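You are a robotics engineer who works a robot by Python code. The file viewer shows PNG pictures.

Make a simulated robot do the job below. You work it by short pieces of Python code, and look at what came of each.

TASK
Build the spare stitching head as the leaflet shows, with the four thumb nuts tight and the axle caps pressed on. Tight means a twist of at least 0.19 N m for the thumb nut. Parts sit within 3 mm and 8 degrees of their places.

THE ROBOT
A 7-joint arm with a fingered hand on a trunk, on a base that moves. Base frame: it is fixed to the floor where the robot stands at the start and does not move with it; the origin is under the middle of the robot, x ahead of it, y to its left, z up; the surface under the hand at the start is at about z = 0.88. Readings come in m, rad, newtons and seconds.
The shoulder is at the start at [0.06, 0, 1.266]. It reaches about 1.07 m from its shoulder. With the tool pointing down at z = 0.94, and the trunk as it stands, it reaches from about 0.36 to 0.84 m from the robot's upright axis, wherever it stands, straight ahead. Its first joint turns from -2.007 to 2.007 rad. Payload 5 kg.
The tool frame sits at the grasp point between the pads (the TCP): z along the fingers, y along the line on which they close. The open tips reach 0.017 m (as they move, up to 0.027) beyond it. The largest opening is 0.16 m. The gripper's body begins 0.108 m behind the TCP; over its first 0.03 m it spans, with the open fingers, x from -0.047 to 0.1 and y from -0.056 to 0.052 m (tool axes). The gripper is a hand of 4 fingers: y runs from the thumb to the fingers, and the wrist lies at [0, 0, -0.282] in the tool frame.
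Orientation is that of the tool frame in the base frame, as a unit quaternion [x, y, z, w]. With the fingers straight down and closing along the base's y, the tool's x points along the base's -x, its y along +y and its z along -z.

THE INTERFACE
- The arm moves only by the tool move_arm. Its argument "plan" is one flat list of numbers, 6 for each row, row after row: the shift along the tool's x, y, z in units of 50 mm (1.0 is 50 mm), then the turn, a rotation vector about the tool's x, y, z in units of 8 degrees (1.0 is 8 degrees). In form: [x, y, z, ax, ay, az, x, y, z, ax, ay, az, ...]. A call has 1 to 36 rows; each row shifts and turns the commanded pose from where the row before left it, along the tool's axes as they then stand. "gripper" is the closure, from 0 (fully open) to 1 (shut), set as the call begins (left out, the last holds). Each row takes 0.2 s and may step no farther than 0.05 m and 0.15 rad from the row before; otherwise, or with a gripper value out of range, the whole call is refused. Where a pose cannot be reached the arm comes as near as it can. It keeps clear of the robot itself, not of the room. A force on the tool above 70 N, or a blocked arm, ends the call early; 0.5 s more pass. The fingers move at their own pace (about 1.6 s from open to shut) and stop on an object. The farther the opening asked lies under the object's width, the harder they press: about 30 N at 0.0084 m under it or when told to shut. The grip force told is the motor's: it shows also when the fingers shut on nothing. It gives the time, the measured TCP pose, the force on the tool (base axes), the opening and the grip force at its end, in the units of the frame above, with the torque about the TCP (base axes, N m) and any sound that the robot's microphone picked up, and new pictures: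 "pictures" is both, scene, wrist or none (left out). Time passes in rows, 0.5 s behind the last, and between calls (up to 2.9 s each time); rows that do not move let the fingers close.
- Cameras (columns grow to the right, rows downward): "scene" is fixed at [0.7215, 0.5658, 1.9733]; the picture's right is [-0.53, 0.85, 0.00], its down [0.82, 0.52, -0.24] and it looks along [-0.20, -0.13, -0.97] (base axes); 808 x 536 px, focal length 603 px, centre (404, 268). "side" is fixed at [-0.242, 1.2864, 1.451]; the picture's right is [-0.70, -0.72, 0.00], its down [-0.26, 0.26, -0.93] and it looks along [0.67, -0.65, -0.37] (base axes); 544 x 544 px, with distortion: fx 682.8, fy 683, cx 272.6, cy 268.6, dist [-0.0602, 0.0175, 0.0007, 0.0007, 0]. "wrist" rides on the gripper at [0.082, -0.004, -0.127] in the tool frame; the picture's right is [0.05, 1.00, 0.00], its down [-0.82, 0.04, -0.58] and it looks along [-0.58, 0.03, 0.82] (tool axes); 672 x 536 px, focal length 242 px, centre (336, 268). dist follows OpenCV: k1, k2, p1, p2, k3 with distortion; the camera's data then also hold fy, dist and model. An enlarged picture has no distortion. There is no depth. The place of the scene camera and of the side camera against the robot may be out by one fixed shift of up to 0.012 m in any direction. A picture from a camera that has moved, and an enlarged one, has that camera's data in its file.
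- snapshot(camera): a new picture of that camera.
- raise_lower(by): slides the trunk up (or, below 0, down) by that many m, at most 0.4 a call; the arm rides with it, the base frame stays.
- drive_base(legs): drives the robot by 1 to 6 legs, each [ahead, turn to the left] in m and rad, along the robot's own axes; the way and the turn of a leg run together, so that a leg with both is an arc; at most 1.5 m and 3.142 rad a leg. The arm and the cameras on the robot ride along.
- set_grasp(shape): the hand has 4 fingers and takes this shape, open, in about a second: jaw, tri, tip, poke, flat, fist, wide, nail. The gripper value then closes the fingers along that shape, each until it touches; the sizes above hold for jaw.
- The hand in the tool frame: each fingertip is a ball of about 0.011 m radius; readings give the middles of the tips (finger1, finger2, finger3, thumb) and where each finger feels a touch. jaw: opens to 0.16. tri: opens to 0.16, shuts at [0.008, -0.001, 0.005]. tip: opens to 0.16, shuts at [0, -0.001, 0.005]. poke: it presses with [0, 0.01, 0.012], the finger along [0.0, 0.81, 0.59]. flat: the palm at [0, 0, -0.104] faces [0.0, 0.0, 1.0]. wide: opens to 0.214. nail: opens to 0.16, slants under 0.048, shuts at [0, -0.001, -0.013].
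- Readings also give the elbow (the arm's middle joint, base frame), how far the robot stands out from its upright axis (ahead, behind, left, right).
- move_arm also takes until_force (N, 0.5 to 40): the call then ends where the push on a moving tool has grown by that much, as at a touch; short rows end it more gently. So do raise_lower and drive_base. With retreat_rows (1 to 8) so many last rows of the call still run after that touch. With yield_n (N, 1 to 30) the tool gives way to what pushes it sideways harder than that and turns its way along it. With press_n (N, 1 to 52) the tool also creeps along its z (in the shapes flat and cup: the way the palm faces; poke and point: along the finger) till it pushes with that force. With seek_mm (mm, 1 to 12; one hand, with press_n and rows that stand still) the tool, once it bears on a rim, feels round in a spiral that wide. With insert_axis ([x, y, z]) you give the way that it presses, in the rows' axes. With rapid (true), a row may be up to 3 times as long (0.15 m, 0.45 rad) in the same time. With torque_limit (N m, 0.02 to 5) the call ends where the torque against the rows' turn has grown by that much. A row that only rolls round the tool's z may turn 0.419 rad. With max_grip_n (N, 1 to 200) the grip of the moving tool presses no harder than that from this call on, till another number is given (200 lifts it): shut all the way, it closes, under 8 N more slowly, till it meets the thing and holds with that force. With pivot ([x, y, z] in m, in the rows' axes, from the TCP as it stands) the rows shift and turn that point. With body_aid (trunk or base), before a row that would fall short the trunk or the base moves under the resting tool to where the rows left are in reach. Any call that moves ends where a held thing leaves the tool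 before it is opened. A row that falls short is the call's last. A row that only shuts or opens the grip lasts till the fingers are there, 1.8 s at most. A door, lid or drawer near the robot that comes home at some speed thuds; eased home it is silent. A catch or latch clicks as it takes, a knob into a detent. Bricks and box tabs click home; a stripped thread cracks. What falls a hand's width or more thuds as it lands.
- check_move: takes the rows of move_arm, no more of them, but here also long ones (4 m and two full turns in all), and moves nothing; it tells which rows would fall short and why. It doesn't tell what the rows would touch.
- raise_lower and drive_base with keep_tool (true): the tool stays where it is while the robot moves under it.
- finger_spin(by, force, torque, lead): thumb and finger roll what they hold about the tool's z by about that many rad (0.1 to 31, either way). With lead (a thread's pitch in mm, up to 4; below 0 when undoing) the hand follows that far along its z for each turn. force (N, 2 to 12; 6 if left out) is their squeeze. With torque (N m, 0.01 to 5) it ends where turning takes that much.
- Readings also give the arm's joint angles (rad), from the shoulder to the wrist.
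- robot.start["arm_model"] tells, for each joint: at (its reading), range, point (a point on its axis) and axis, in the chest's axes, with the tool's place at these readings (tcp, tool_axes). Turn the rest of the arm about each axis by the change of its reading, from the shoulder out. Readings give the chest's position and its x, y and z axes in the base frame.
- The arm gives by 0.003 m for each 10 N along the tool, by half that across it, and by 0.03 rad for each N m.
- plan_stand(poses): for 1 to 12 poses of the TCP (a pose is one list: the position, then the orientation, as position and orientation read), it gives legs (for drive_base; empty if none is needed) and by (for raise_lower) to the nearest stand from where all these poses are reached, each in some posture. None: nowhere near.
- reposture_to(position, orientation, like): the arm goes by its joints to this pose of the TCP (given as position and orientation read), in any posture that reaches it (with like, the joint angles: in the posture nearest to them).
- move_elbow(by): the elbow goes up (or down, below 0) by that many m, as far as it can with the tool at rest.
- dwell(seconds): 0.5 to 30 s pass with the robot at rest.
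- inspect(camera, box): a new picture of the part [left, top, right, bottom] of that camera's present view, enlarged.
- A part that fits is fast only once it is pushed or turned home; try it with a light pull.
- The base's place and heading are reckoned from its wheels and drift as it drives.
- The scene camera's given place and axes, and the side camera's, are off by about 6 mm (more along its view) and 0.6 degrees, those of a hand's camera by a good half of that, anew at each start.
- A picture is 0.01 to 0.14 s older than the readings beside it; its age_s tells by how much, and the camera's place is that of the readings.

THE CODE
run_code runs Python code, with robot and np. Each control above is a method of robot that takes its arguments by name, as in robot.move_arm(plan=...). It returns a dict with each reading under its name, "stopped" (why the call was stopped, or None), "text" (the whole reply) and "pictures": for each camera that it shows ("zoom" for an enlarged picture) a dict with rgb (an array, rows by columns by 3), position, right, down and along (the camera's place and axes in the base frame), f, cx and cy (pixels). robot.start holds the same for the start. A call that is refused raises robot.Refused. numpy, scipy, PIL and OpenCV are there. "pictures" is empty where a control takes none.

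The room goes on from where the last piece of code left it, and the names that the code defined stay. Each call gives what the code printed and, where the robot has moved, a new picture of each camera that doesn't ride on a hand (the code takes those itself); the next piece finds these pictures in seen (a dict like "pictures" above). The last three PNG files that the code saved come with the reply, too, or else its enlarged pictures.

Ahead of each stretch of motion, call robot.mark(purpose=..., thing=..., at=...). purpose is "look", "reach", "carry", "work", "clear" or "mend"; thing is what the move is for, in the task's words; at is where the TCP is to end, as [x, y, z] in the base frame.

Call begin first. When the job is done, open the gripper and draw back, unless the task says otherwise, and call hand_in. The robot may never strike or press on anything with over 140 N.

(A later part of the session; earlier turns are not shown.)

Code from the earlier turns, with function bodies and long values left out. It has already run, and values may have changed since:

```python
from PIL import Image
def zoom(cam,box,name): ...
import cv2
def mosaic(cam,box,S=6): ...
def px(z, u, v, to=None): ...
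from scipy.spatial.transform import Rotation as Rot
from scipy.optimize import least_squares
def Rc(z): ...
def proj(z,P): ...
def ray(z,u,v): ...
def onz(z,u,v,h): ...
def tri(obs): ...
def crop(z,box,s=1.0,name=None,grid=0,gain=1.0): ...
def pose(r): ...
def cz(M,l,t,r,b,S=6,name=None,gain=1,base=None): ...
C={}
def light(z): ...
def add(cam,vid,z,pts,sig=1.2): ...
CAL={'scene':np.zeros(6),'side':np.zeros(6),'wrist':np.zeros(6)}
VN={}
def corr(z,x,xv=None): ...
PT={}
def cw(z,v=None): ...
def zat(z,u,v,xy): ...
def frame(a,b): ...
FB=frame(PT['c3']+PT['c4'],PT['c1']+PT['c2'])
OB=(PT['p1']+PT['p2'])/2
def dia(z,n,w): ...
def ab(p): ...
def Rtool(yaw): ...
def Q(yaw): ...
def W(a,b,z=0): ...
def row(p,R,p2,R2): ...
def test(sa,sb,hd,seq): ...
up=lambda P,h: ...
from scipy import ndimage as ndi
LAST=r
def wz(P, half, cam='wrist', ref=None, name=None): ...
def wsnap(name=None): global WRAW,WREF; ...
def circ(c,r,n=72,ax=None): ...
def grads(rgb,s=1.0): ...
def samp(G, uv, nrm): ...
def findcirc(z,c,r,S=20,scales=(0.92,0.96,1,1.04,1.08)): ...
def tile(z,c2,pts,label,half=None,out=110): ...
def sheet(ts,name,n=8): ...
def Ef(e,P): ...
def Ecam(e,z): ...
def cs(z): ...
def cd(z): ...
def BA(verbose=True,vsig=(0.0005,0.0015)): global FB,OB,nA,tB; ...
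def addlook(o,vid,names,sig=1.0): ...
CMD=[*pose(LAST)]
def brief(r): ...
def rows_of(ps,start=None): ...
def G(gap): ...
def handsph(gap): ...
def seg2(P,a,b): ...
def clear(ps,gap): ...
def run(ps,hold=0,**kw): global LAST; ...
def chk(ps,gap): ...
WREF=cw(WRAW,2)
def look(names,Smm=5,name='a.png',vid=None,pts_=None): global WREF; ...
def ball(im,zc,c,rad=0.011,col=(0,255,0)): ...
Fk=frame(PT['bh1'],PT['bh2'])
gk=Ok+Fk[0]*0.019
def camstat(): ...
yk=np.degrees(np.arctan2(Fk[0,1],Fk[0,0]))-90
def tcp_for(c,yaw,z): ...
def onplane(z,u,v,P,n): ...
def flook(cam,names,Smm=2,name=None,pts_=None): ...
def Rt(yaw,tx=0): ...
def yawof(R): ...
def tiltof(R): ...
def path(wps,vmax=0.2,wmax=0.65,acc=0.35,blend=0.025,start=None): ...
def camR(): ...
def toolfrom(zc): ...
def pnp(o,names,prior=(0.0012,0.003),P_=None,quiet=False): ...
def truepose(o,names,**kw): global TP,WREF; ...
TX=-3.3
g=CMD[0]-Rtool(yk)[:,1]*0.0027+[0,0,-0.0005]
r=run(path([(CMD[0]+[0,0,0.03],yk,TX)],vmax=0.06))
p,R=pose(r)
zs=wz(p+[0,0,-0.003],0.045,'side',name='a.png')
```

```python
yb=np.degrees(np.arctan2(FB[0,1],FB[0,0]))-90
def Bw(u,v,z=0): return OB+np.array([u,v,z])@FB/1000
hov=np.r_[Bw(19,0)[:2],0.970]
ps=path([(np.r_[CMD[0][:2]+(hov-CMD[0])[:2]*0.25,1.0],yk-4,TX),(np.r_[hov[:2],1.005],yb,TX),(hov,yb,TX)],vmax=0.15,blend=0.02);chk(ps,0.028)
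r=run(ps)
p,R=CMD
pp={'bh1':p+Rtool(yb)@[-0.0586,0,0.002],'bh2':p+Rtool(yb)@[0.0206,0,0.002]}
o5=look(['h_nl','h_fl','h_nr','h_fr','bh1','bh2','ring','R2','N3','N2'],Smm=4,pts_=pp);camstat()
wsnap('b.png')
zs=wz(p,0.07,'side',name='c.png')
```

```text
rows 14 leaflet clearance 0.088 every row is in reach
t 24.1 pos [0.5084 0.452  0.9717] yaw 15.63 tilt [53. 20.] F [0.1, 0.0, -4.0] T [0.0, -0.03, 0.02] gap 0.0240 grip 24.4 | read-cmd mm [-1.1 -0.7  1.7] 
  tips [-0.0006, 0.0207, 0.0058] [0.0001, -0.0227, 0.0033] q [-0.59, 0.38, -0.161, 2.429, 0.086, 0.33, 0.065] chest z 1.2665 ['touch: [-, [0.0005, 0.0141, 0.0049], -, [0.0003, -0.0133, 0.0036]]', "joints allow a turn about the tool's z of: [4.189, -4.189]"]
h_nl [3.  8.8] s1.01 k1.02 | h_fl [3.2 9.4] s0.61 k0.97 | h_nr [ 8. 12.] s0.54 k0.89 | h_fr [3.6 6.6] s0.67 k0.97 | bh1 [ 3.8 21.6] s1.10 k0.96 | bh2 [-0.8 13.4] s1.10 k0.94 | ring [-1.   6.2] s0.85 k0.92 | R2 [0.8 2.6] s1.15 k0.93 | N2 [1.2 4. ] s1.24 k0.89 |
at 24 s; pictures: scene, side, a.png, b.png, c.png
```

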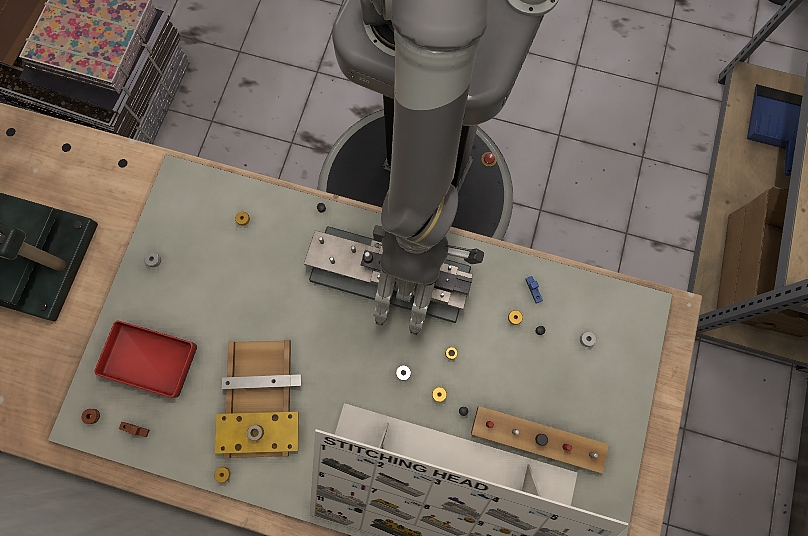

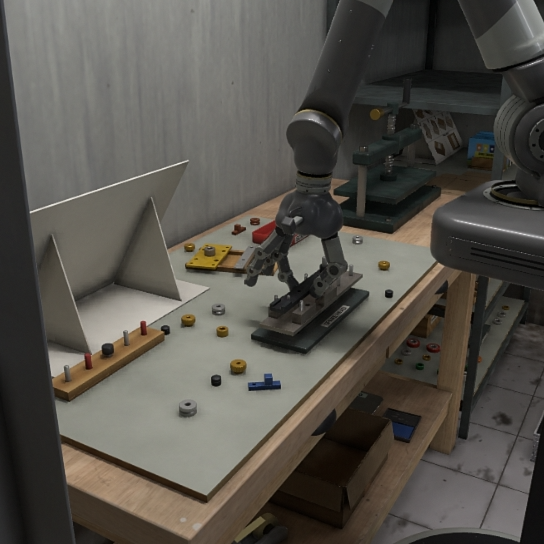

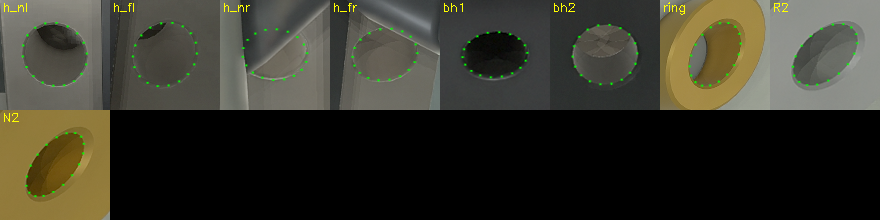

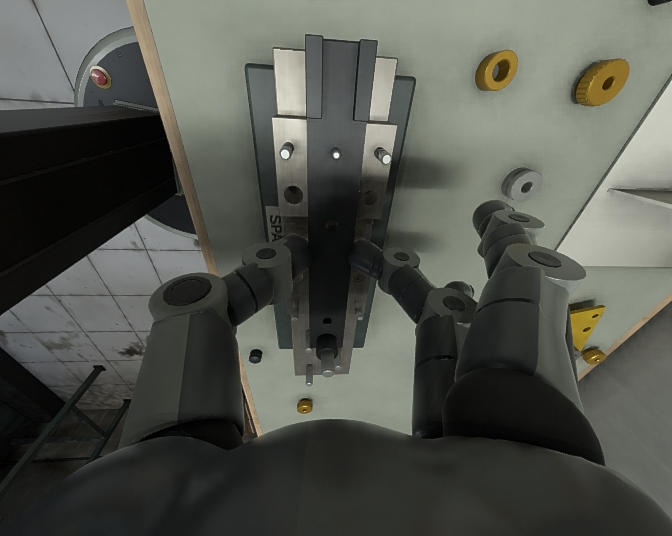

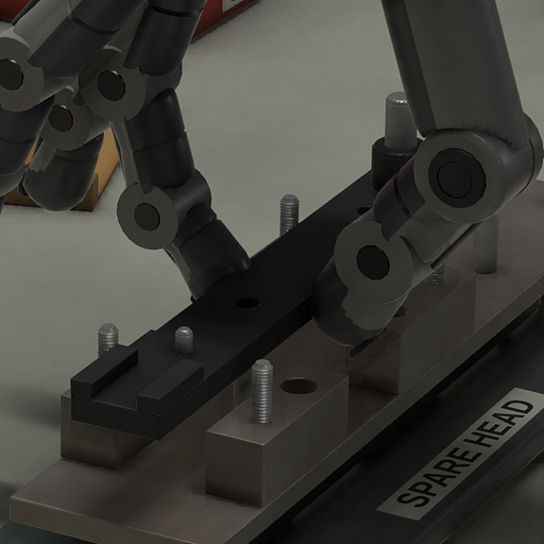

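```python
def wmosaic(box,S=4):
    Wd,Hd=672,536;bw,bh=Wd//S,Hd//S;l,t,rr,b=box;base=WRAW
    out=np.zeros(((b-t)*S,(rr-l)*S,3),np.float32);wt=np.zeros(out.shape[:2],np.float32)
    F=base['f']*S;CX=(base['cx']-l)*S;CY=(base['cy']-t)*S
    xs=sorted(set(list(range(l,rr-bw,bw-6))+[max(0,min(rr-bw,Wd-bw))]));ys=sorted(set(list(range(t,b-bh,bh-6))+[max(0,min(b-bh,Hd-bh))]))
    for y in ys:
        for x in xs:
            z=robot.inspect(camera='wrist',box=[x,y,x+bw,y+bh])['pictures']['zoom'];s=F/z['f']
            M=np.array([[s,0,CX-s*z['cx']+0.5*s-0.5],[0,s,CY-s*z['cy']+0.5*s-0.5]])
            m=np.ones(z['rgb'].shape[:2],np.float32);m=cv2.distanceTransform(np.pad(m,1).astype(np.uint8),cv2.DIST_L2,3)[1:-1,1:-1].clip(0,24)**2+1e-3
            w=cv2.warpAffine(m.astype(np.float32),M,out.shape[1::-1])
            out+=cv2.warpAffine(z['rgb'].astype(np.float32),M,out.shape[1::-1],flags=cv2.INTER_CUBIC,borderMode=cv2.BORDER_REPLICATE)*w[...,None];wt+=w
    out/=np.maximum(wt,1e-6)[...,None]
    return dict(position=z['position'],right=z['right'],down=z['down'],along=z['along'],f=F,cx=CX,cy=CY,rgb=np.clip(out,0,255).astype(np.uint8))
def L(a,b,step=1.0,trim=0.8):
    a=np.array(a,float);b=np.array(b,float);d=np.linalg.norm(b-a);t=np.linspace(trim/d,1-trim/d,max(3,int(d/step)));return a+(b-a)*t[:,None]
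def Cc(u,v,z,r,n=40): return circ(np.array([u,v,z],float),r,n)
def efit(fun,x0,prior,imgs,Ns=(10,5,3,2),thr=0.12):
    # fun(x) -> list of (image key, uv)
    x=np.array(x0,float);x0=x.copy();Gs={k:grads(v['rgb'],1.0) for k,v in imgs.items()}
    for N in Ns:
        cur=fun(x);Tg=[];Nr=[];Wt=[]
        for k,uv in cur:
            t=np.gradient(uv,axis=0);n=np.stack([t[:,1],-t[:,0]],1);n/=np.linalg.norm(n,axis=1)[:,None]+1e-12
            off=np.arange(-N,N+.01,0.25);E=samp(Gs[k],uv[None]+off[:,None,None]*n[None],n[None])
            E=ndi.uniform_filter1d(E,3,axis=1,mode='nearest')
            Es=E*np.exp(-0.5*(off/(N*0.9))**2)[:,None]**(0.7 if N>2 else 0)
            i=Es.argmax(0);e=E[i,np.arange(len(uv))];H_,W_=imgs[k]['rgb'].shape[:2]
            ok=(e>thr)&(i>0)&(i<len(off)-1)&(uv[:,0]>4)&(uv[:,1]>4)&(uv[:,0]<W_-4)&(uv[:,1]<H_-4)
            Tg.append(uv+off[i][:,None]*n);Nr.append(n);Wt.append(ok*np.minimum(1,e/0.5)**0.5)
        Tg=np.vstack(Tg);Nr=np.vstack(Nr);Wt=np.concatenate(Wt)
        def res(x): return np.r_[((np.vstack([uv for k,uv in fun(x)])-Tg)*Nr).sum(1)*Wt*0.6,(x-x0)/prior]
        def rho(z):
            c=(0.6*max(0.7,N/4))**2;o=np.empty((3,len(z)));m=len(x0)
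            o[0]=c*np.log1p(z/c);o[1]=1/(1+z/c);o[2]=-1/c/(1+z/c)**2;o[0,-m:]=z[-m:];o[1,-m:]=1;o[2,-m:]=0;return o
        s=least_squares(res,x,x_scale=np.array(prior,float),loss=rho);x=s.x
    d=np.abs(((np.vstack([uv for k,uv in fun(x)])-Tg)*Nr).sum(1));good=(Wt>0)&(d<1.2)
    try: sd=np.sqrt(np.diag(np.linalg.inv(s.jac.T@s.jac)))
    except Exception: sd=x*0
    return x,sd,good
def draw(imgs,curves,good=None,gain=1.6):
    out={k:np.ascontiguousarray((255*(v['rgb']/255.)**(1/gain)).astype(np.uint8)) for k,v in imgs.items()};i=0
    for k,uv in curves:
        for j,q in enumerate(uv):
            if j%2==0 and np.all(np.abs(q)<1e4): cv2.circle(out[k],(int(q[0]*16-8),int(q[1]*16-8)),14,(0,255,0) if good is None or good[i+j] else (255,0,0),-1,cv2.LINE_AA,4)
        i+=len(uv)
    return out
def Bp(Q): return OB+np.asarray(Q,float)@FB/1000
def inB(P): return (np.asarray(P)-OB)@FB.T*1000
HB=20.05
def jig(left=True,right=True):
    c=[L((118.65,-32.25,0),(118.65,32.25,0)),L((118.65,32.25,0),(90,32.25,0)),L((118.65,-32.25,0),(90,-32.25,0))]
    for sg in(1,-1):
        for (a,b),on in(((36.8,89.9),left),((-50.3,3.05),right)):
            if on: c+=[L((a,sg*14.7,HB),(b,sg*14.7,HB)),L((a,sg*32.25,HB),(b,sg*32.25,HB)),L((a,sg*14.7,HB),(a,sg*32.25,HB)),L((b,sg*14.7,HB),(b,sg*32.25,HB))]
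    c+=[Cc(50.75,23.3,HB,5.72),Cc(50.75,-23.3,HB,4.72),Cc(-10.8,23.3,HB,4.72),Cc(-10.8,-23.3,HB,5.72)]
    c+=[L((-174.7,-32.25,0),(-174.7,32.25,0)),L((-174.7,32.25,0),(-60,32.25,0),2),L((-174.7,-32.25,0),(-60,-32.25,0),2)]
    return c
def camfit(wm,curves,x0=None,Ns=(14,7,4,2,2)):
    global TP,WREF
    f=lambda x:[(0,proj(corr(wm,CAL['wrist'],x),c)) for c in curves]
    x,sd,good=efit(f,np.zeros(6) if x0 is None else x0,[.001]*3+[.0025]*3,{0:wm},Ns)
    VN['now']=x;WREF=cw(WRAW,'now');TP=toolfrom(WREF);p,R=pose(LAST)
    print('cam',(x*1000).round(2),'sd',(sd*1000).round(2),'inl %d/%d'%(good.sum(),len(good)))
    print('true tcp B',inB(TP[0]).round(2),'yaw %.2f tx %.2f pitch %.2f'%(yawof(TP[1]),tiltof(TP[1]),np.degrees(TP[1][2,0])),'true-read',((TP[0]-p)*1000).round(1),'true-cmd',((TP[0]-CMD[0])*1000).round(1))
    return f(x),good
def partB(x,Q):
    # x: u,v,z (mm), roll,pitch,yaw (deg) in the jig frame
    return Bp(np.asarray(Q)@Rot.from_euler('xyz',x[3:6],degrees=True).as_matrix().T+x[:3])
def blackm(side=False):
    c=[L((-72.1,13.8,0),(92,13.8,0)),L((-72.1,-13.8,0),(92,-13.8,0)),Cc(-39.65,0,0,3.65),Cc(39.65,0,0,3.65),L((118.7,-7,0),(118.7,7,0))]
    for sg in(1,-1): c+=[L((92.1,sg*7,4.3),(118.7,sg*7,4.3)),L((92.1,sg*13.8,4.3),(118.7,sg*13.8,4.3)),L((92.1,sg*7,4.3),(92.1,sg*13.8,4.3),.5),L((118.7,sg*7,4.3),(118.7,sg*13.8,4.3),.5)]
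    if side: c+=[L((118.7,-13.8,-7.1),(118.7,13.8,-7.1)),L((118.7,13.8,-7.1),(-72,13.8,-7.1)),L((118.7,-13.8,-7.1),(118.7,-13.8,4.3),.5),L((118.7,13.8,-7.1),(118.7,13.8,4.3),.5)]
    else: c+=[L((-72.1,-13.8,0),(-72.1,13.8,0))]
    return c
wm=wmosaic([245,20,425,400],4)
x0=pnp(o5,['h_nl','h_fl','h_fr'])
cur,good=camfit(wm,[Bp(c) for c in jig()],x0,Ns=(6,4,2,2))
wc=cw(wm,'now');sc_=cd(wz(CMD[0]+FB[0]*0.03,0.05,'side'))
ims={0:wc,1:sc_}
f=lambda x:[(0,proj(wc,partB(x,c))) for c in blackm()]+[(1,proj(sc_,partB(x,c))) for c in blackm(True)]
xk,sd,g2=efit(f,[0,0,inB(TP[0])[2]-2.2,0,0,0],[2,2,2,2,2,2],ims,Ns=(12,8,4,2,2));print('bar',xk.round(2),sd.round(2),g2.sum(),len(g2))
D=draw(ims,cur+f(xk),np.r_[good,g2])
Image.fromarray(D[0][:1100]).save('a.png');Image.fromarray(D[1]).save('b.png')
```

```text
pnp [-0.2  -0.88 -0.02 -0.07  0.98 -0.32] res [ 0.4  0.3  0.  -0.8 -0.6  0.4]
cam [ 0.07 -0.52  1.06 -1.61  2.99 -3.42] sd [0.24 0.12 0.09 0.55 1.26 0.83] inl 481/1018
true tcp B [17.83  0.51 38.01] yaw 15.42 tx -3.24 pitch 0.44 true-read [ 1.  -0.6 -1.1] true-cmd [-0.2 -1.3  0.6]
bar [-0.02  0.29 37.26 -0.19  0.37  0.16] [0.03 0.02 0.05 0.23 0.04 0.02] 847 1444
at 24 s; pictures: a.png, b.png
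```

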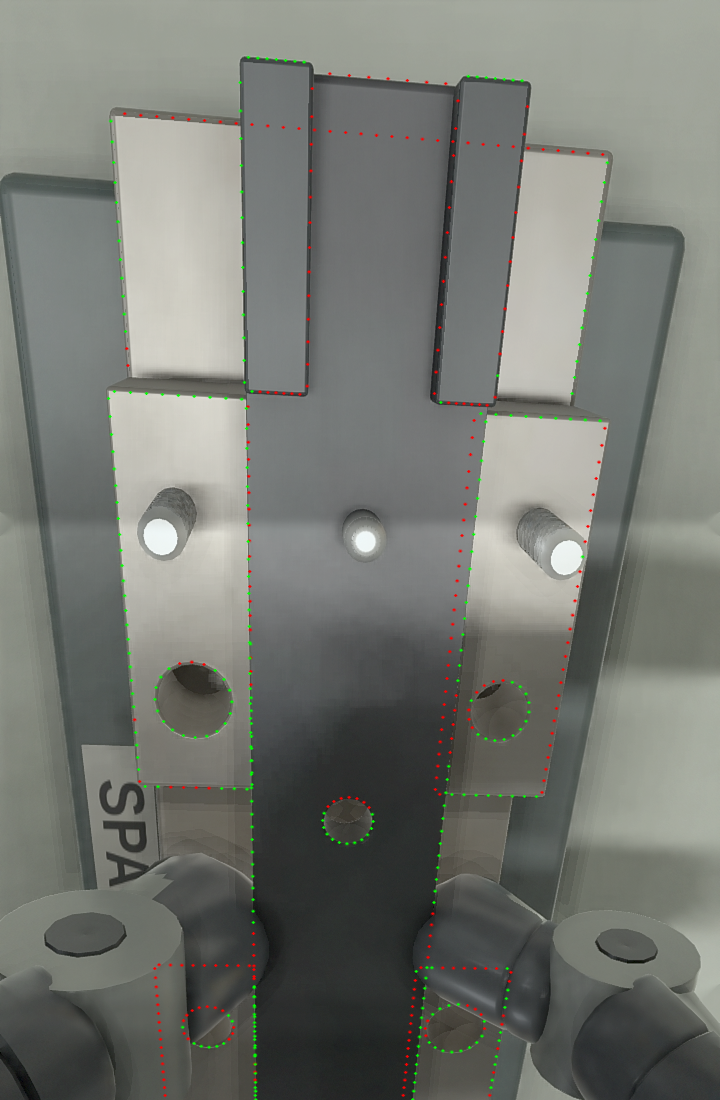

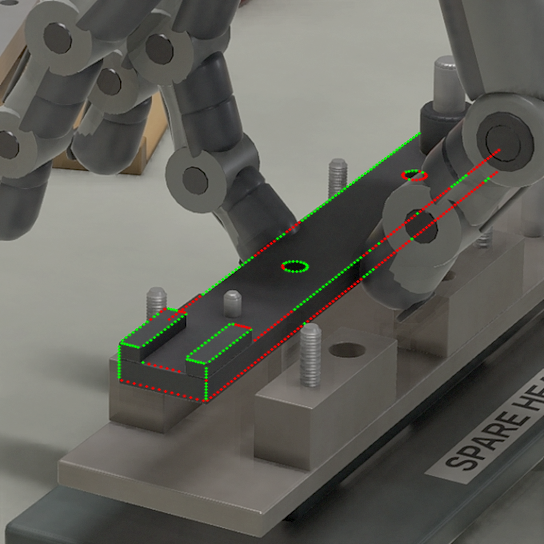

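```python
JM=np.array([119.1,32.6,14.8,32.6,36.8,90.0,-50.3,3.05,-175.0])
def jig(left=True,right=True,m=None,inner=True,tail=True):
    u1,hw,bi,bo,a1,b1,a2,b2,u0=JM if m is None else m
    n=lambda a,b,N:np.array(a,float)+(np.array(b,float)-a)*np.linspace(0.05,0.95,N)[:,None]
    c=[n((u1,-hw,-.4),(u1,-15,-.4),16),n((u1,15,-.4),(u1,hw,-.4),16),n((u1,hw,-.4),(93,hw,-.4),20),n((u1,-hw,-.4),(93,-hw,-.4),20)]
    for sg in(1,-1):
        for (a,b),on in(((a1,b1),left),((a2,b2),right)):
            if on: c+=[n((a,sg*bo,HB),(b,sg*bo,HB),40),n((a,sg*bi,HB),(a,sg*bo,HB),16),n((b,sg*bi,HB),(b,sg*bo,HB),16)]+([n((a,sg*bi,HB),(b,sg*bi,HB),40)] if inner else [])
    c+=[Cc(50.75,23.3,HB,5.8),Cc(50.75,-23.3,HB,4.8),Cc(-10.8,23.3,HB,4.8),Cc(-10.8,-23.3,HB,5.8)]
    if tail: c+=[n((u0,-hw,-.4),(u0,hw,-.4),30),n((u0,hw,-.4),(-60,hw,-.4),30),n((u0,-hw,-.4),(-60,-hw,-.4),30)]
    return c
cb=cs(C['base']);csb=cd(C['sbase'])
f=lambda x:[(0,proj(cb,partB(np.r_[x[9:11],0,0,0,x[11]],c))) for c in jig(m=x[:9])]
x,sd,good=efit(f,np.r_[JM,0,0,0],[0.5]*9+[.3,.3,.1],{0:cb},Ns=(3,2,2));print(x.round(2),good.mean())
f=lambda x:[(0,proj(corr(wm,CAL['wrist'],x[9:]),Bp(c))) for c in jig(m=x[:9],inner=False,right=False)]
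x,sd,good=efit(f,np.r_[JM,x0],[0.3]*9+[.001]*3+[.0025]*3,{0:wm},Ns=(5,3,2,2));print(x[:9].round(2),(x[9:]*1000).round(2),good.mean())
cur,good=camfit(wm,[Bp(c) for c in jig(inner=False,right=False)],x[9:],Ns=(4,2,2))
wc=cw(wm,'now');ims={0:wc,1:sc_}
f=lambda x:[(0,proj(wc,partB(x,c))) for c in blackm()]+[(1,proj(sc_,partB(x,c))) for c in blackm(True)]
xk,sd,g2=efit(f,xk,[2,2,2,2,2,2],ims,Ns=(8,4,2,2));print('bar',xk.round(2),sd.round(2),g2.sum(),len(g2))
for n in ['bh1','bh2']:
    zz=partB(xk,[(-39.65 if n=='bh1' else 39.65),0,0])[2];print(n,inB(onz(cw(o5[n][0],'now'),*o5[n][1],zz)).round(2))
D=draw(ims,cur+f(xk),np.r_[good,g2])
Image.fromarray(D[0][:1100]).save('a.png')
```

```text
[ 119.15   32.24   14.93   32.63   36.89   90.46  -50.34    2.46 -176.11    0.2    -0.13   -0.03] 0.9636363636363636
[ 118.8    32.23   14.8    32.65   36.85   90.06  -50.3     3.05 -175.1 ] [ 0.07  0.11  0.49 -4.69  3.47 -1.42] 0.703862660944206
cam [-0.17  0.04  0.68 -4.44  1.47 -1.39] sd [0.27 0.14 0.08 0.64 1.39 1.09] inl 326/466
true tcp B [17.94  0.55 38.41] yaw 15.57 tx -3.23 pitch 0.60 true-read [ 0.9 -0.5 -0.7] true-cmd [-0.3 -1.2  1. ]
bar [ 0.16  0.28 37.34 -0.14  0.31  0.32] [0.02 0.02 0.07 0.27 0.05 0.02] 823 1444
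bh1 [-39.93   0.05  37.55]
bh2 [39.47  0.5  37.12]
at 24 s; pictures: a.png
```

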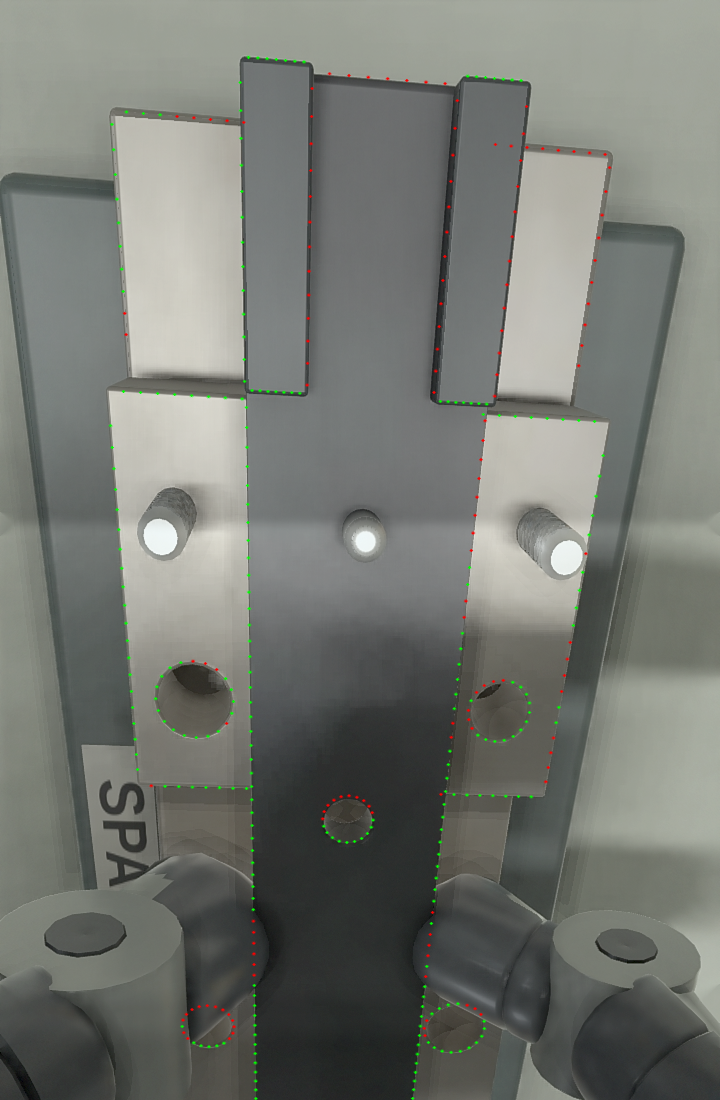

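```python
def dB(u,v,z): return np.array([u,v,z])@FB/1000
p=CMD[0]+dB(0.1,-0.35,0);y=yawof(CMD[1])-0.25
r=run(path([(p+[0,0,-0.005],y,TX),(p+[0,0,-0.022],y,TX)],vmax=0.015,blend=0.002),until_force=2.5)
zs=wz(Bw(30,0,20),0.05,'side',name='a.png')
wsnap();zt=wz(Bw(35,0,20),0.04,name='b.png')
```

```text
t 25.6 pos [0.5091 0.4524 0.963 ] yaw 15.05 tilt [53. 20.] F [0.5, 0.7, -2.9] T [0.0, 0.0, 0.01] gap 0.0240 grip 25.3 | read-cmd mm [-0.7 -0.5 15. ] 
  tips [-0.0006, 0.0207, 0.0058] [0.0001, -0.0227, 0.0033] q [-0.581, 0.408, -0.15, 2.426, 0.105, 0.3, 0.07] chest z 1.2665 ['touch: [-, [0.0002, 0.0139, 0.0047], -, [0.0007, -0.0146, 0.0048]]', "joints allow a turn about the tool's z of: [4.189, -4.189]", "stopped in row 5: the force on the tool changed by as much as was asked; the commanded pose now lies on the row's line, as far along as the tool got"]
STOPPED: stopped in row 5: the force on the tool changed by as much as was asked; the commanded pose now lies on the row's line, as far along as the tool got
at 26 s; pictures: scene, side, a.png, b.png
```

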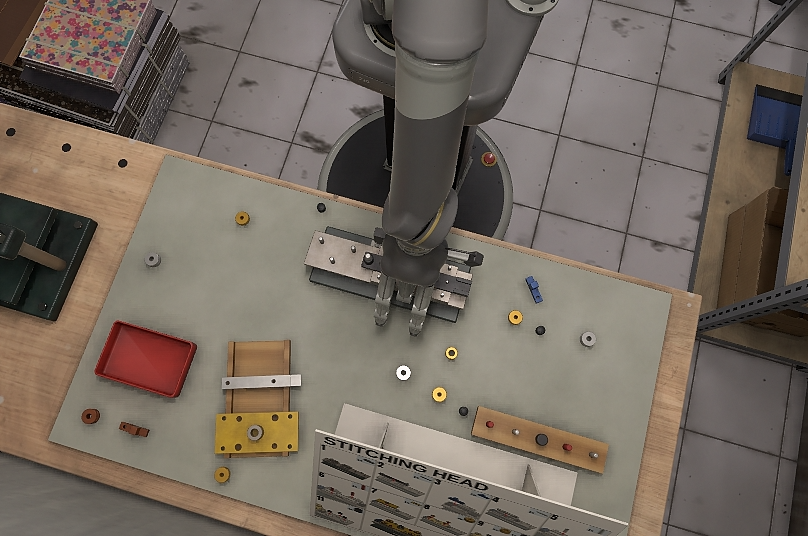

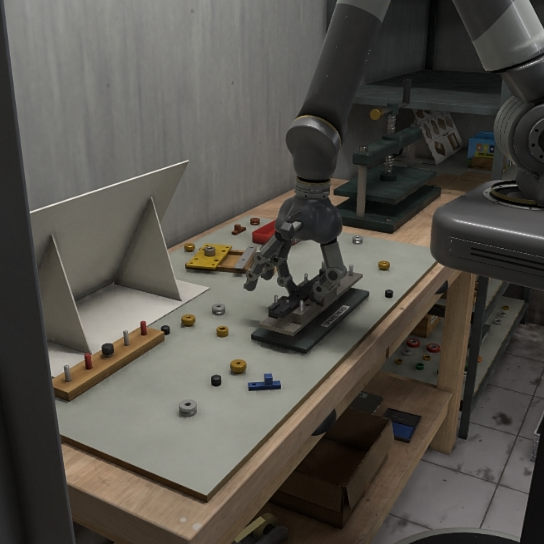

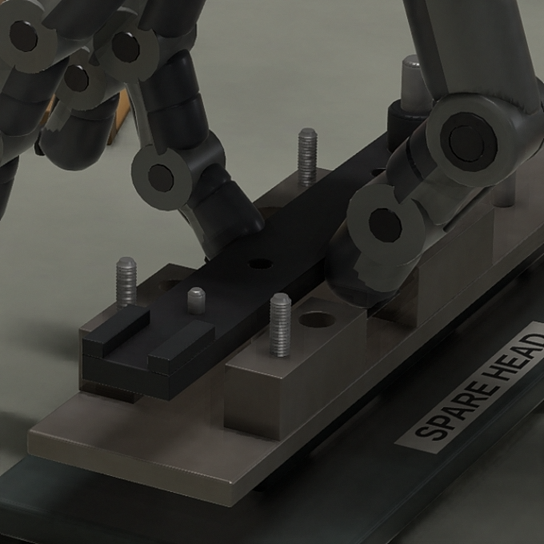

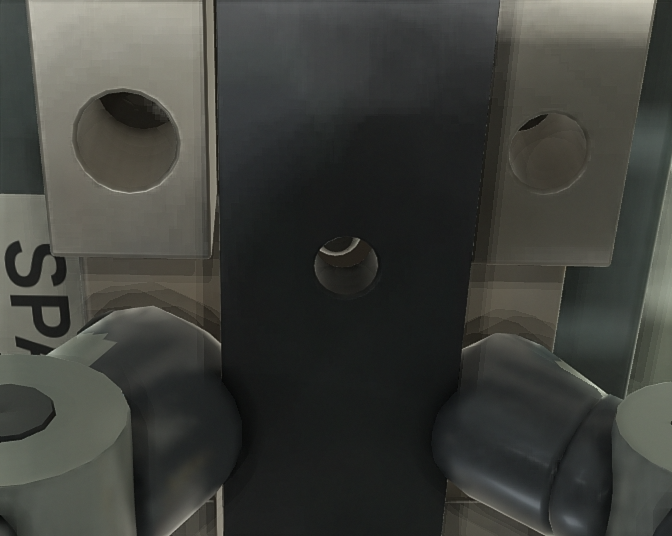

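```python
JM=np.array([118.9,32.4,14.85,32.65,36.85,90.1,-50.3,3.0,-175.0])
def jigfit(box=[245,20,425,400],holes=('h_nl','h_fl'),Smm=3,**kw):
    global wm,wc,cur,good
    o=look(list(holes),Smm=Smm,name=None);camstat();wm=wmosaic(box,4)
    x0=pnp(o,list(o),quiet=True)
    cur,good=camfit(wm,[Bp(c) for c in jig(**kw)],x0,Ns=(6,3,2,2));wc=cw(wm,'now')
jigfit(inner=False,right=False)
sc_=cd(wz(CMD[0]+FB[0]*0.03,0.05,'side'));ims={0:wc,1:sc_}
f=lambda x:[(0,proj(wc,partB(x,c))) for c in blackm()]+[(1,proj(sc_,partB(x,c))) for c in blackm(True)]
xk,sd,g2=efit(f,[0,0,inB(TP[0])[2]-1,0,0,0],[2,2,2,2,2,2],ims,Ns=(14,8,4,2,2));print('bar',xk.round(2),sd.round(2),g2.sum(),len(g2))
D=draw(ims,cur+f(xk),np.r_[good,g2])
Image.fromarray(D[0][:1000]).save('a.png');Image.fromarray(D[0][1000:]).save('b.png');Image.fromarray(D[1]).save('c.png')
```

```text
h_nl [-8.2 10.8] s0.96 k1.02 | h_fl [-7.6 10.8] s0.59 k0.97 | 
cam [ 0.8   0.01  0.26 -4.75  0.62 -2.04] sd [0.27 0.11 0.07 0.53 1.54 1.18] inl 302/466
true tcp B [18.81 -0.38 29.71] yaw 15.11 tx -3.32 pitch 0.66 true-read [ 0.9  0.2 -0.7] true-cmd [ 0.9  0.2 -0.7]
bar [ 1.07 -0.55 28.13 -0.77 -0.23 -0.11] [0.02 0.03 0.07 0.25 0.05 0.02] 798 1444
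at 26 s; pictures: a.png, b.png, c.png
```

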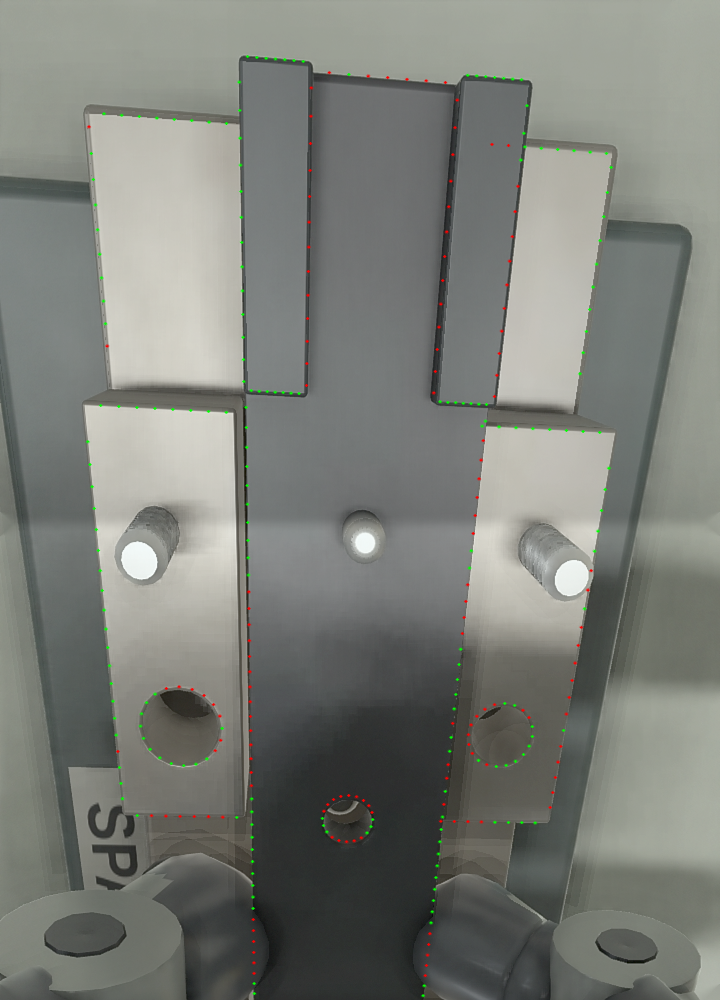

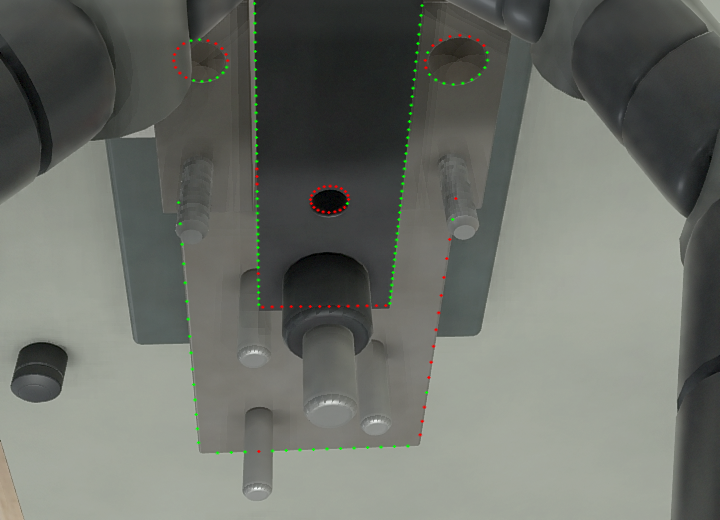

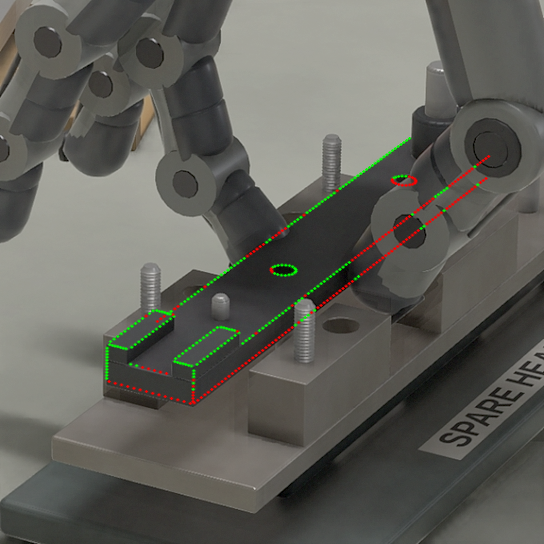

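```python
pp={'bh1':partB(xk,[-39.65,0,0]),'bh2':partB(xk,[39.65,0,0])}
o=look(['bh1','bh2'],Smm=2,pts_=pp,vid='now',name=None)
hb={n:inB(onz(cw(o[n][0],'now'),*o[n][1],pp[n][2])) for n in o};print(hb)
du=-np.clip((hb['bh1'][0]+hb['bh2'][0])/2,0.3,1.0);print(du)
p=CMD[0]+dB(du,0.6,0.3);y=yawof(CMD[1])+0.1
r=run(path([(p,y,TX),(p+[0,0,-0.013],y,TX)],vmax=0.008,blend=0.0003),until_force=3)
zs=wz(Bw(30,0,20),0.05,'side',name='a.png')
wsnap();zt=wz(Bw(35,0,20),0.04,name='b.png')
```

```text
bh1 [-0.4  5.2] s1.13 k0.95 | bh2 [0. 5.] s0.96 k0.94 | 
{'bh1': array([-39.5355,  -0.4519,  27.9659]), 'bh2': array([40.194 , -0.6463, 28.2851])}
-0.3292771756226536
t 27.8 pos [0.5093 0.4517 0.9549] yaw 15.21 tilt [53. 20.] F [-0.6, -0.2, -3.4] T [-0.04, 0.05, -0.01] gap 0.0240 grip 24.9 | read-cmd mm [ 0.7 -0.2  4.6] 
  tips [-0.0006, 0.0207, 0.0058] [0.0001, -0.0227, 0.0033] q [-0.567, 0.435, -0.134, 2.426, 0.12, 0.272, 0.068] chest z 1.2665 ['touch: [-, [0.0, 0.0139, 0.0053], -, [0.0005, -0.0144, 0.0047]]', "joints allow a turn about the tool's z of: [4.189, -4.189]", "stopped in row 8: the force on the tool changed by as much as was asked; the commanded pose now lies on the row's line, as far along as the tool got"]
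STOPPED: stopped in row 8: the force on the tool changed by as much as was asked; the commanded pose now lies on the row's line, as far along as the tool got
at 28 s; pictures: scene, side, a.png, b.png
```

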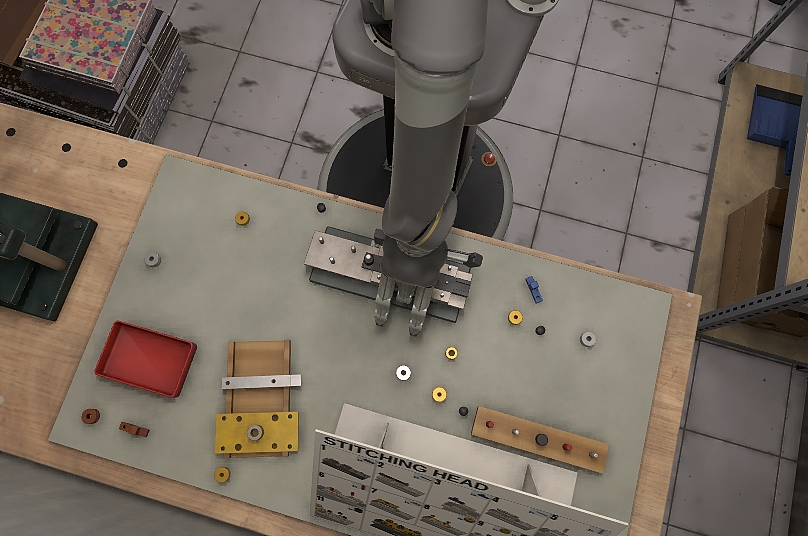

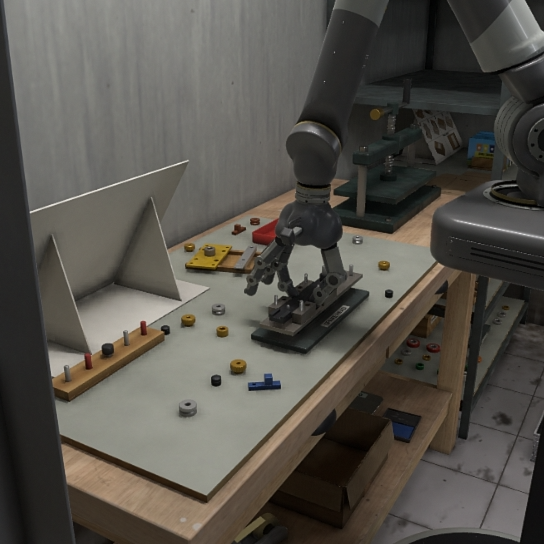

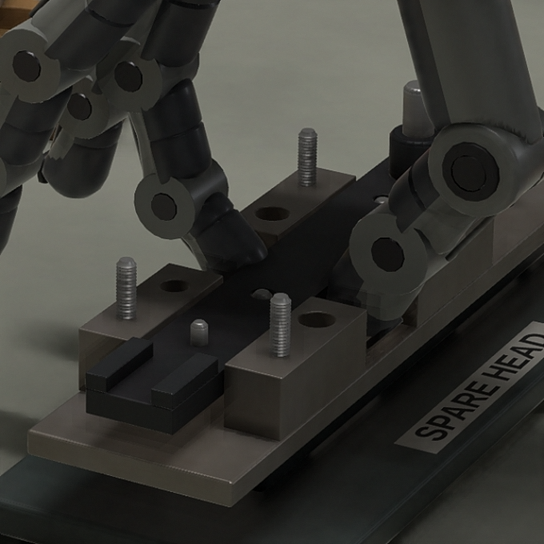

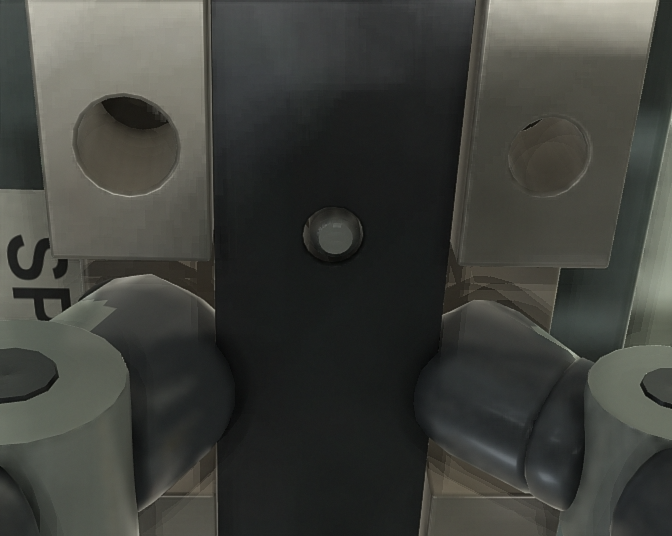

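```python
robot.mark(purpose='clear',thing='black bar',at=[float(x) for x in CMD[0]+[0,0,0.045]])
r=run([],hold=2,gripper=G(0.036));print(r['fingertips'])
zs=wz(Bw(30,0,20),0.06,'side',name='a.png')
m=cs(C['sm']);ZM=PT['bl'][2]-0.0079
cn=[onz(m,*uv,PT['bl'][2]) for uv in [(705,67),(736,55),(790,178),(758,190)]]
ub=(cn[0]+cn[1]-cn[2]-cn[3]);ub/=np.linalg.norm(ub);Fb=frame(np.zeros(3),ub)
print([(Fb@(c-PT['bl'])*1000).round(1) for c in cn],np.degrees(np.arctan2(ub[1],ub[0])))
sm=cd(C['ssm'])
kc=tri([(m,769,107),(sm,916,662)]);print(kc,Fb@(kc[0]-PT['bl'])*1000)
print([(Fb@(onz(m,*uv,kc[0][2])-PT['bl'])*1000).round(1) for uv in [(727,91),(758,79),(770,107),(739,120)]],ZM)
```

```text
t 29.3 pos [0.5093 0.4518 0.9547] yaw 15.22 tilt [51. 21.] F [0.8, -0.1, -0.1] T [-0.01, -0.01, -0.02] gap 0.0361 grip 0.1 | read-cmd mm [ 0.   0.1 -0.2] 
  tips [-0.0001, 0.0275, 0.0054] [-0.0006, -0.0319, 0.0043] q [-0.567, 0.435, -0.134, 2.426, 0.122, 0.271, 0.07] chest z 1.2665 ['mean force: [0.18, -0.1, 0.28]', "joints allow a turn about the tool's z of: [4.189, -4.189]"]
[[0.0292, 0.1238, -0.0143], [-0.0001, 0.0275, 0.0054], [-0.0298, 0.1245, -0.0144], [-0.0006, -0.0319, 0.0043]]
[array([40. ,  6.3,  0. ]), array([40.2, -6.2,  0. ]), array([-9. , -6.3,  0. ]), array([-9. ,  6.4,  0. ])] -128.15477042005134
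(array([0.404 , 0.6546, 0.9126]), [0.36, 0.36]) [15.9627 -5.7051 13.8079]
[array([27.1,  6.2, 13.8]), array([27.3, -6.2, 13.8]), array([16.2, -6.1, 13.8]), array([15.7,  6.4, 13.8])] 0.8908739276188901
at 29 s; pictures: scene, side, a.png
```

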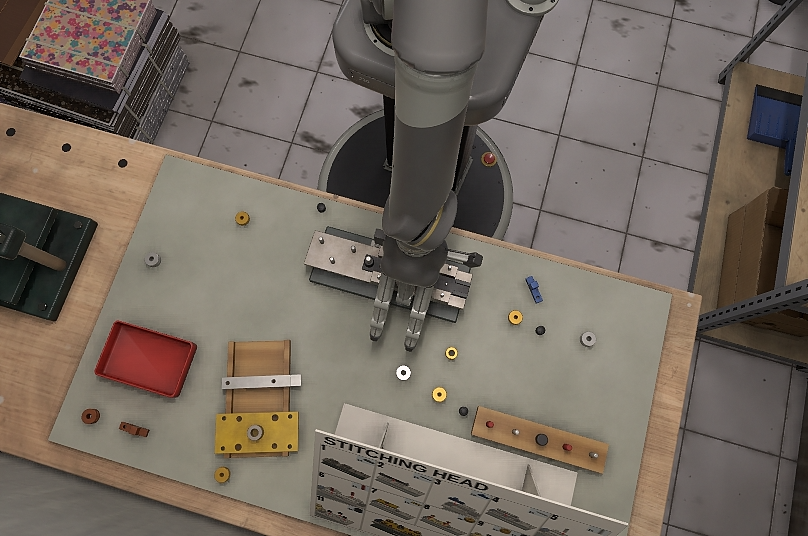

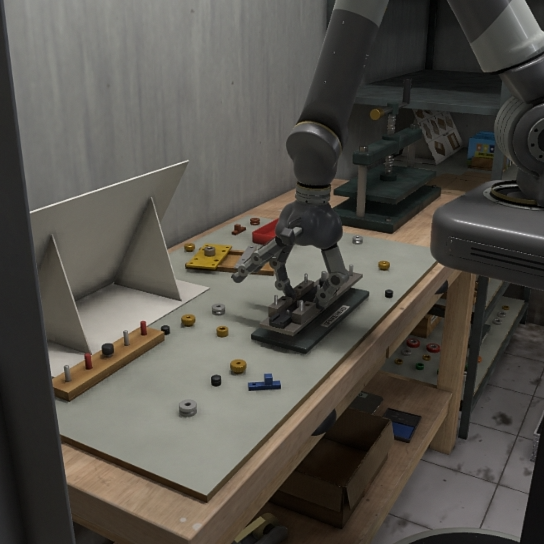

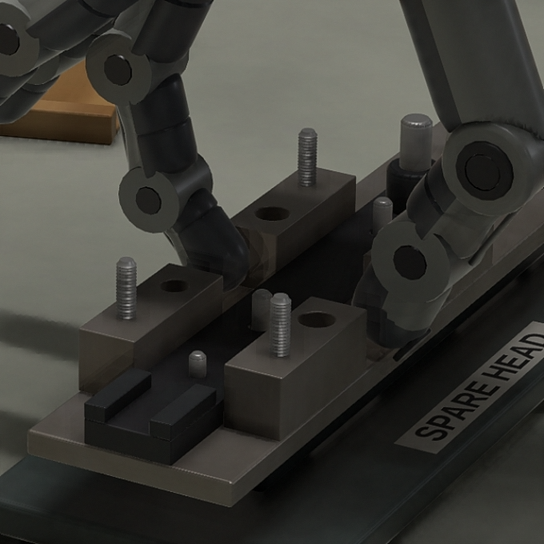

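```python
ybl=np.degrees(np.arctan2(ub[1],ub[0]))-90+360
gb=PT['bl']+Fb[0]*0.0233
CMD[0]=pose(LAST)[0]
hov=tcp_for(gb,ybl,ZM+0.052)
robot.mark(purpose='reach',thing='blue piece',at=[float(x) for x in tcp_for(gb,ybl,ZM+0.0225)])
ps=path([(CMD[0]+[0,0,0.055],yb,-1),(np.r_[hov[:2],0.985],ybl-8),(hov,ybl)],wmax=0.72,blend=0.015);chk(ps,0.036)
r=run(ps)
o6=look(['bl','N3','R3','ring','R2','N2','h_nl','h_fl','h_fr','h_nr'],Smm=3);camstat();wsnap('b.png')
```

```text
rows 21 leaflet clearance 0.147 every row is in reach
t 34.1 pos [0.4014 0.6465 0.9431] yaw -218.05 tilt [0. 0.] F [0.7, -0.2, 0.8] T [-0.01, 0.02, -0.01] gap 0.0362 grip 0.1 | read-cmd mm [-1.5  0.3  0.2] 
  tips [-0.0001, 0.0275, 0.0054] [-0.0002, -0.0311, 0.0043] q [-0.698, 0.597, 0.295, 2.159, -0.527, 0.504, -1.159] chest z 1.267 ["joints allow a turn about the tool's z of: [5.585, -2.269]"]
bl [21.  15.4] s0.15 k1.02 | N3 [18.8 21.6] s0.30 k1.00 | R3 [-1.4 -1.4] s1.21 k0.92 | ring [ 8.8 -1.4] s1.25 k0.91 | R2 [11.2 -0.8] s1.14 k0.90 | N2 [ 7.2 -1.4] s1.19 k0.89 |
at 34 s; pictures: scene, side, a.png, b.png
```

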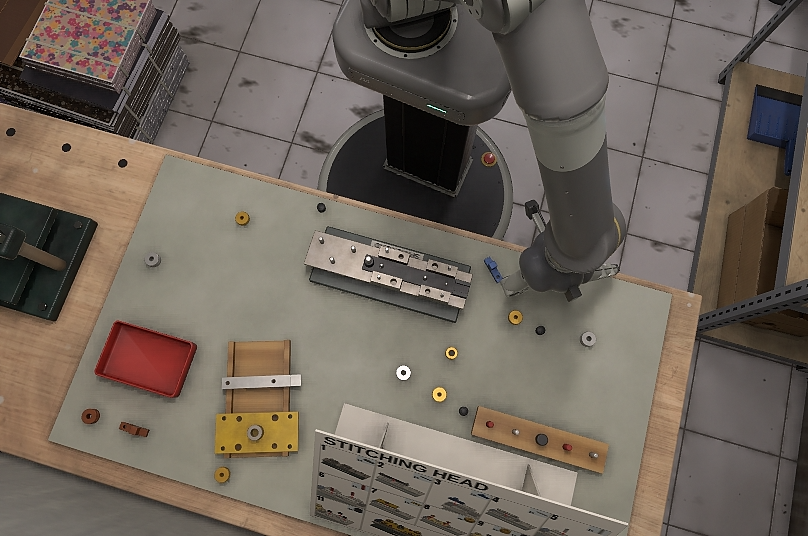

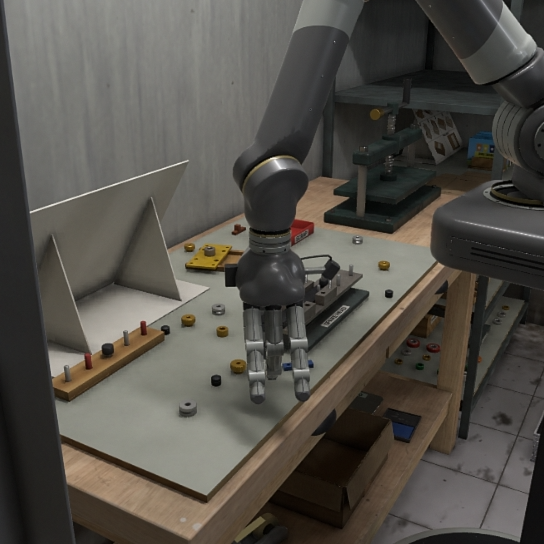

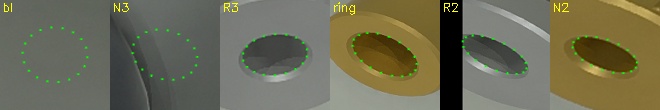

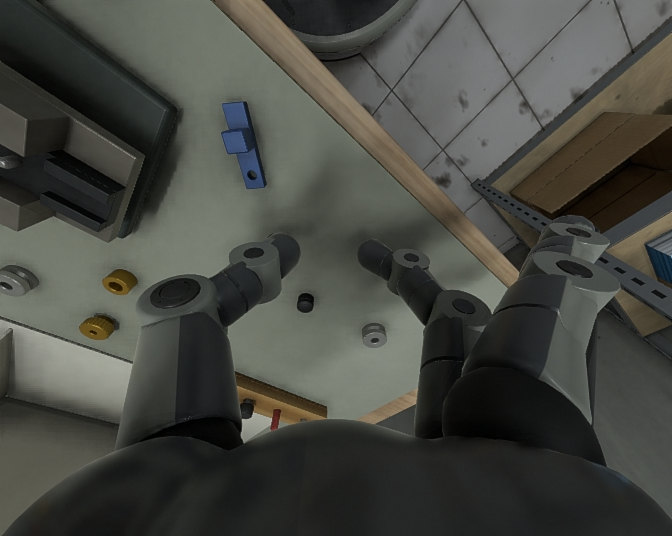

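```python
print(LAST['text'])
f=flook('scene',['N3','R3','ring','R2','N2','N4','R1','N1','y4','y5','gh1','gh2','h_fr','h_nl','h_nr','h_fl'],Smm=3)
zb_=robot.inspect(camera='scene',box=[425,225,560,315])['pictures']['zoom'];Image.fromarray(zb_['rgb']).save('a.png')
zw_=robot.inspect(camera='wrist',box=[170,85,310,197])['pictures']['zoom'];Image.fromarray(zw_['rgb']).save('b.png')
```

```text
clock: 34.1
position: [0.4014, 0.6465, 0.9431]
orientation: [-0.438, 0.899, 0.0, 0.0]
ft_force: [0.7, -0.2, 0.8]
ft_torque: [-0.01, 0.02, -0.01]
finger_gap: 0.0362
gripper_force: 0.1
shape: tip
fingertips: [[0.0299, 0.1239, -0.0156], [-0.0001, 0.0275, 0.0054], [-0.0302, 0.1251, -0.0147], [-0.0002, -0.0311, 0.0043]]
joint angles: [-0.698, 0.597, 0.295, 2.159, -0.527, 0.504, -1.159]
elbow: [0.3609, 0.4499, 1.5627]
joints allow a turn about the tool's z of: [5.585, -2.269]
trunk travel left (down, up): [-0.875, 0.115]
robot x, y, heading: [0.1394, 0.2484, 0.14]
stands out: [0.378, 0.302, 0.486, 0.345]
chest position: [0.1441, 0.2496, 1.267]
chest axes: [[0.9906, 0.137, 0.0001], [-0.137, 0.9906, -0.0002], [-0.0001, 0.0002, 1.0]]
N3 [0.2 0.6] s1.52 k1.04 | R3 [-0.6  1. ] s1.38 k1.04 | ring [0.6 0.6] s1.74 k1.02 | R2 [0.8 0.4] s1.97 k1.04 | N2 [0.6 1. ] s1.88 k1.03 | N4 [0.6 1. ] s1.37 k0.99 | R1 [0.6 1.6] s1.31 k0.95 | N1 [1.  0.8] s1.22 k1.03 | y4 [0.6 0.4] s1.50 k1.02 | y5 [0.4 0.2] s1.48 k1.01 | gh1 [0.8 7.4] s1.67 k0.98 | gh2 [0.8 4.4] s1.83 k0.99 | h_fr [0.4 1. ] s1.69 k1.03 | h_nl [0.4 1. ] s1.47 k1.03 | h_nr [0.4 1.2] s1.67 k1.03 | h_fl [0.2 1. ] s1.70 k1.04 |
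at 34 s; pictures: a.png, b.png
```

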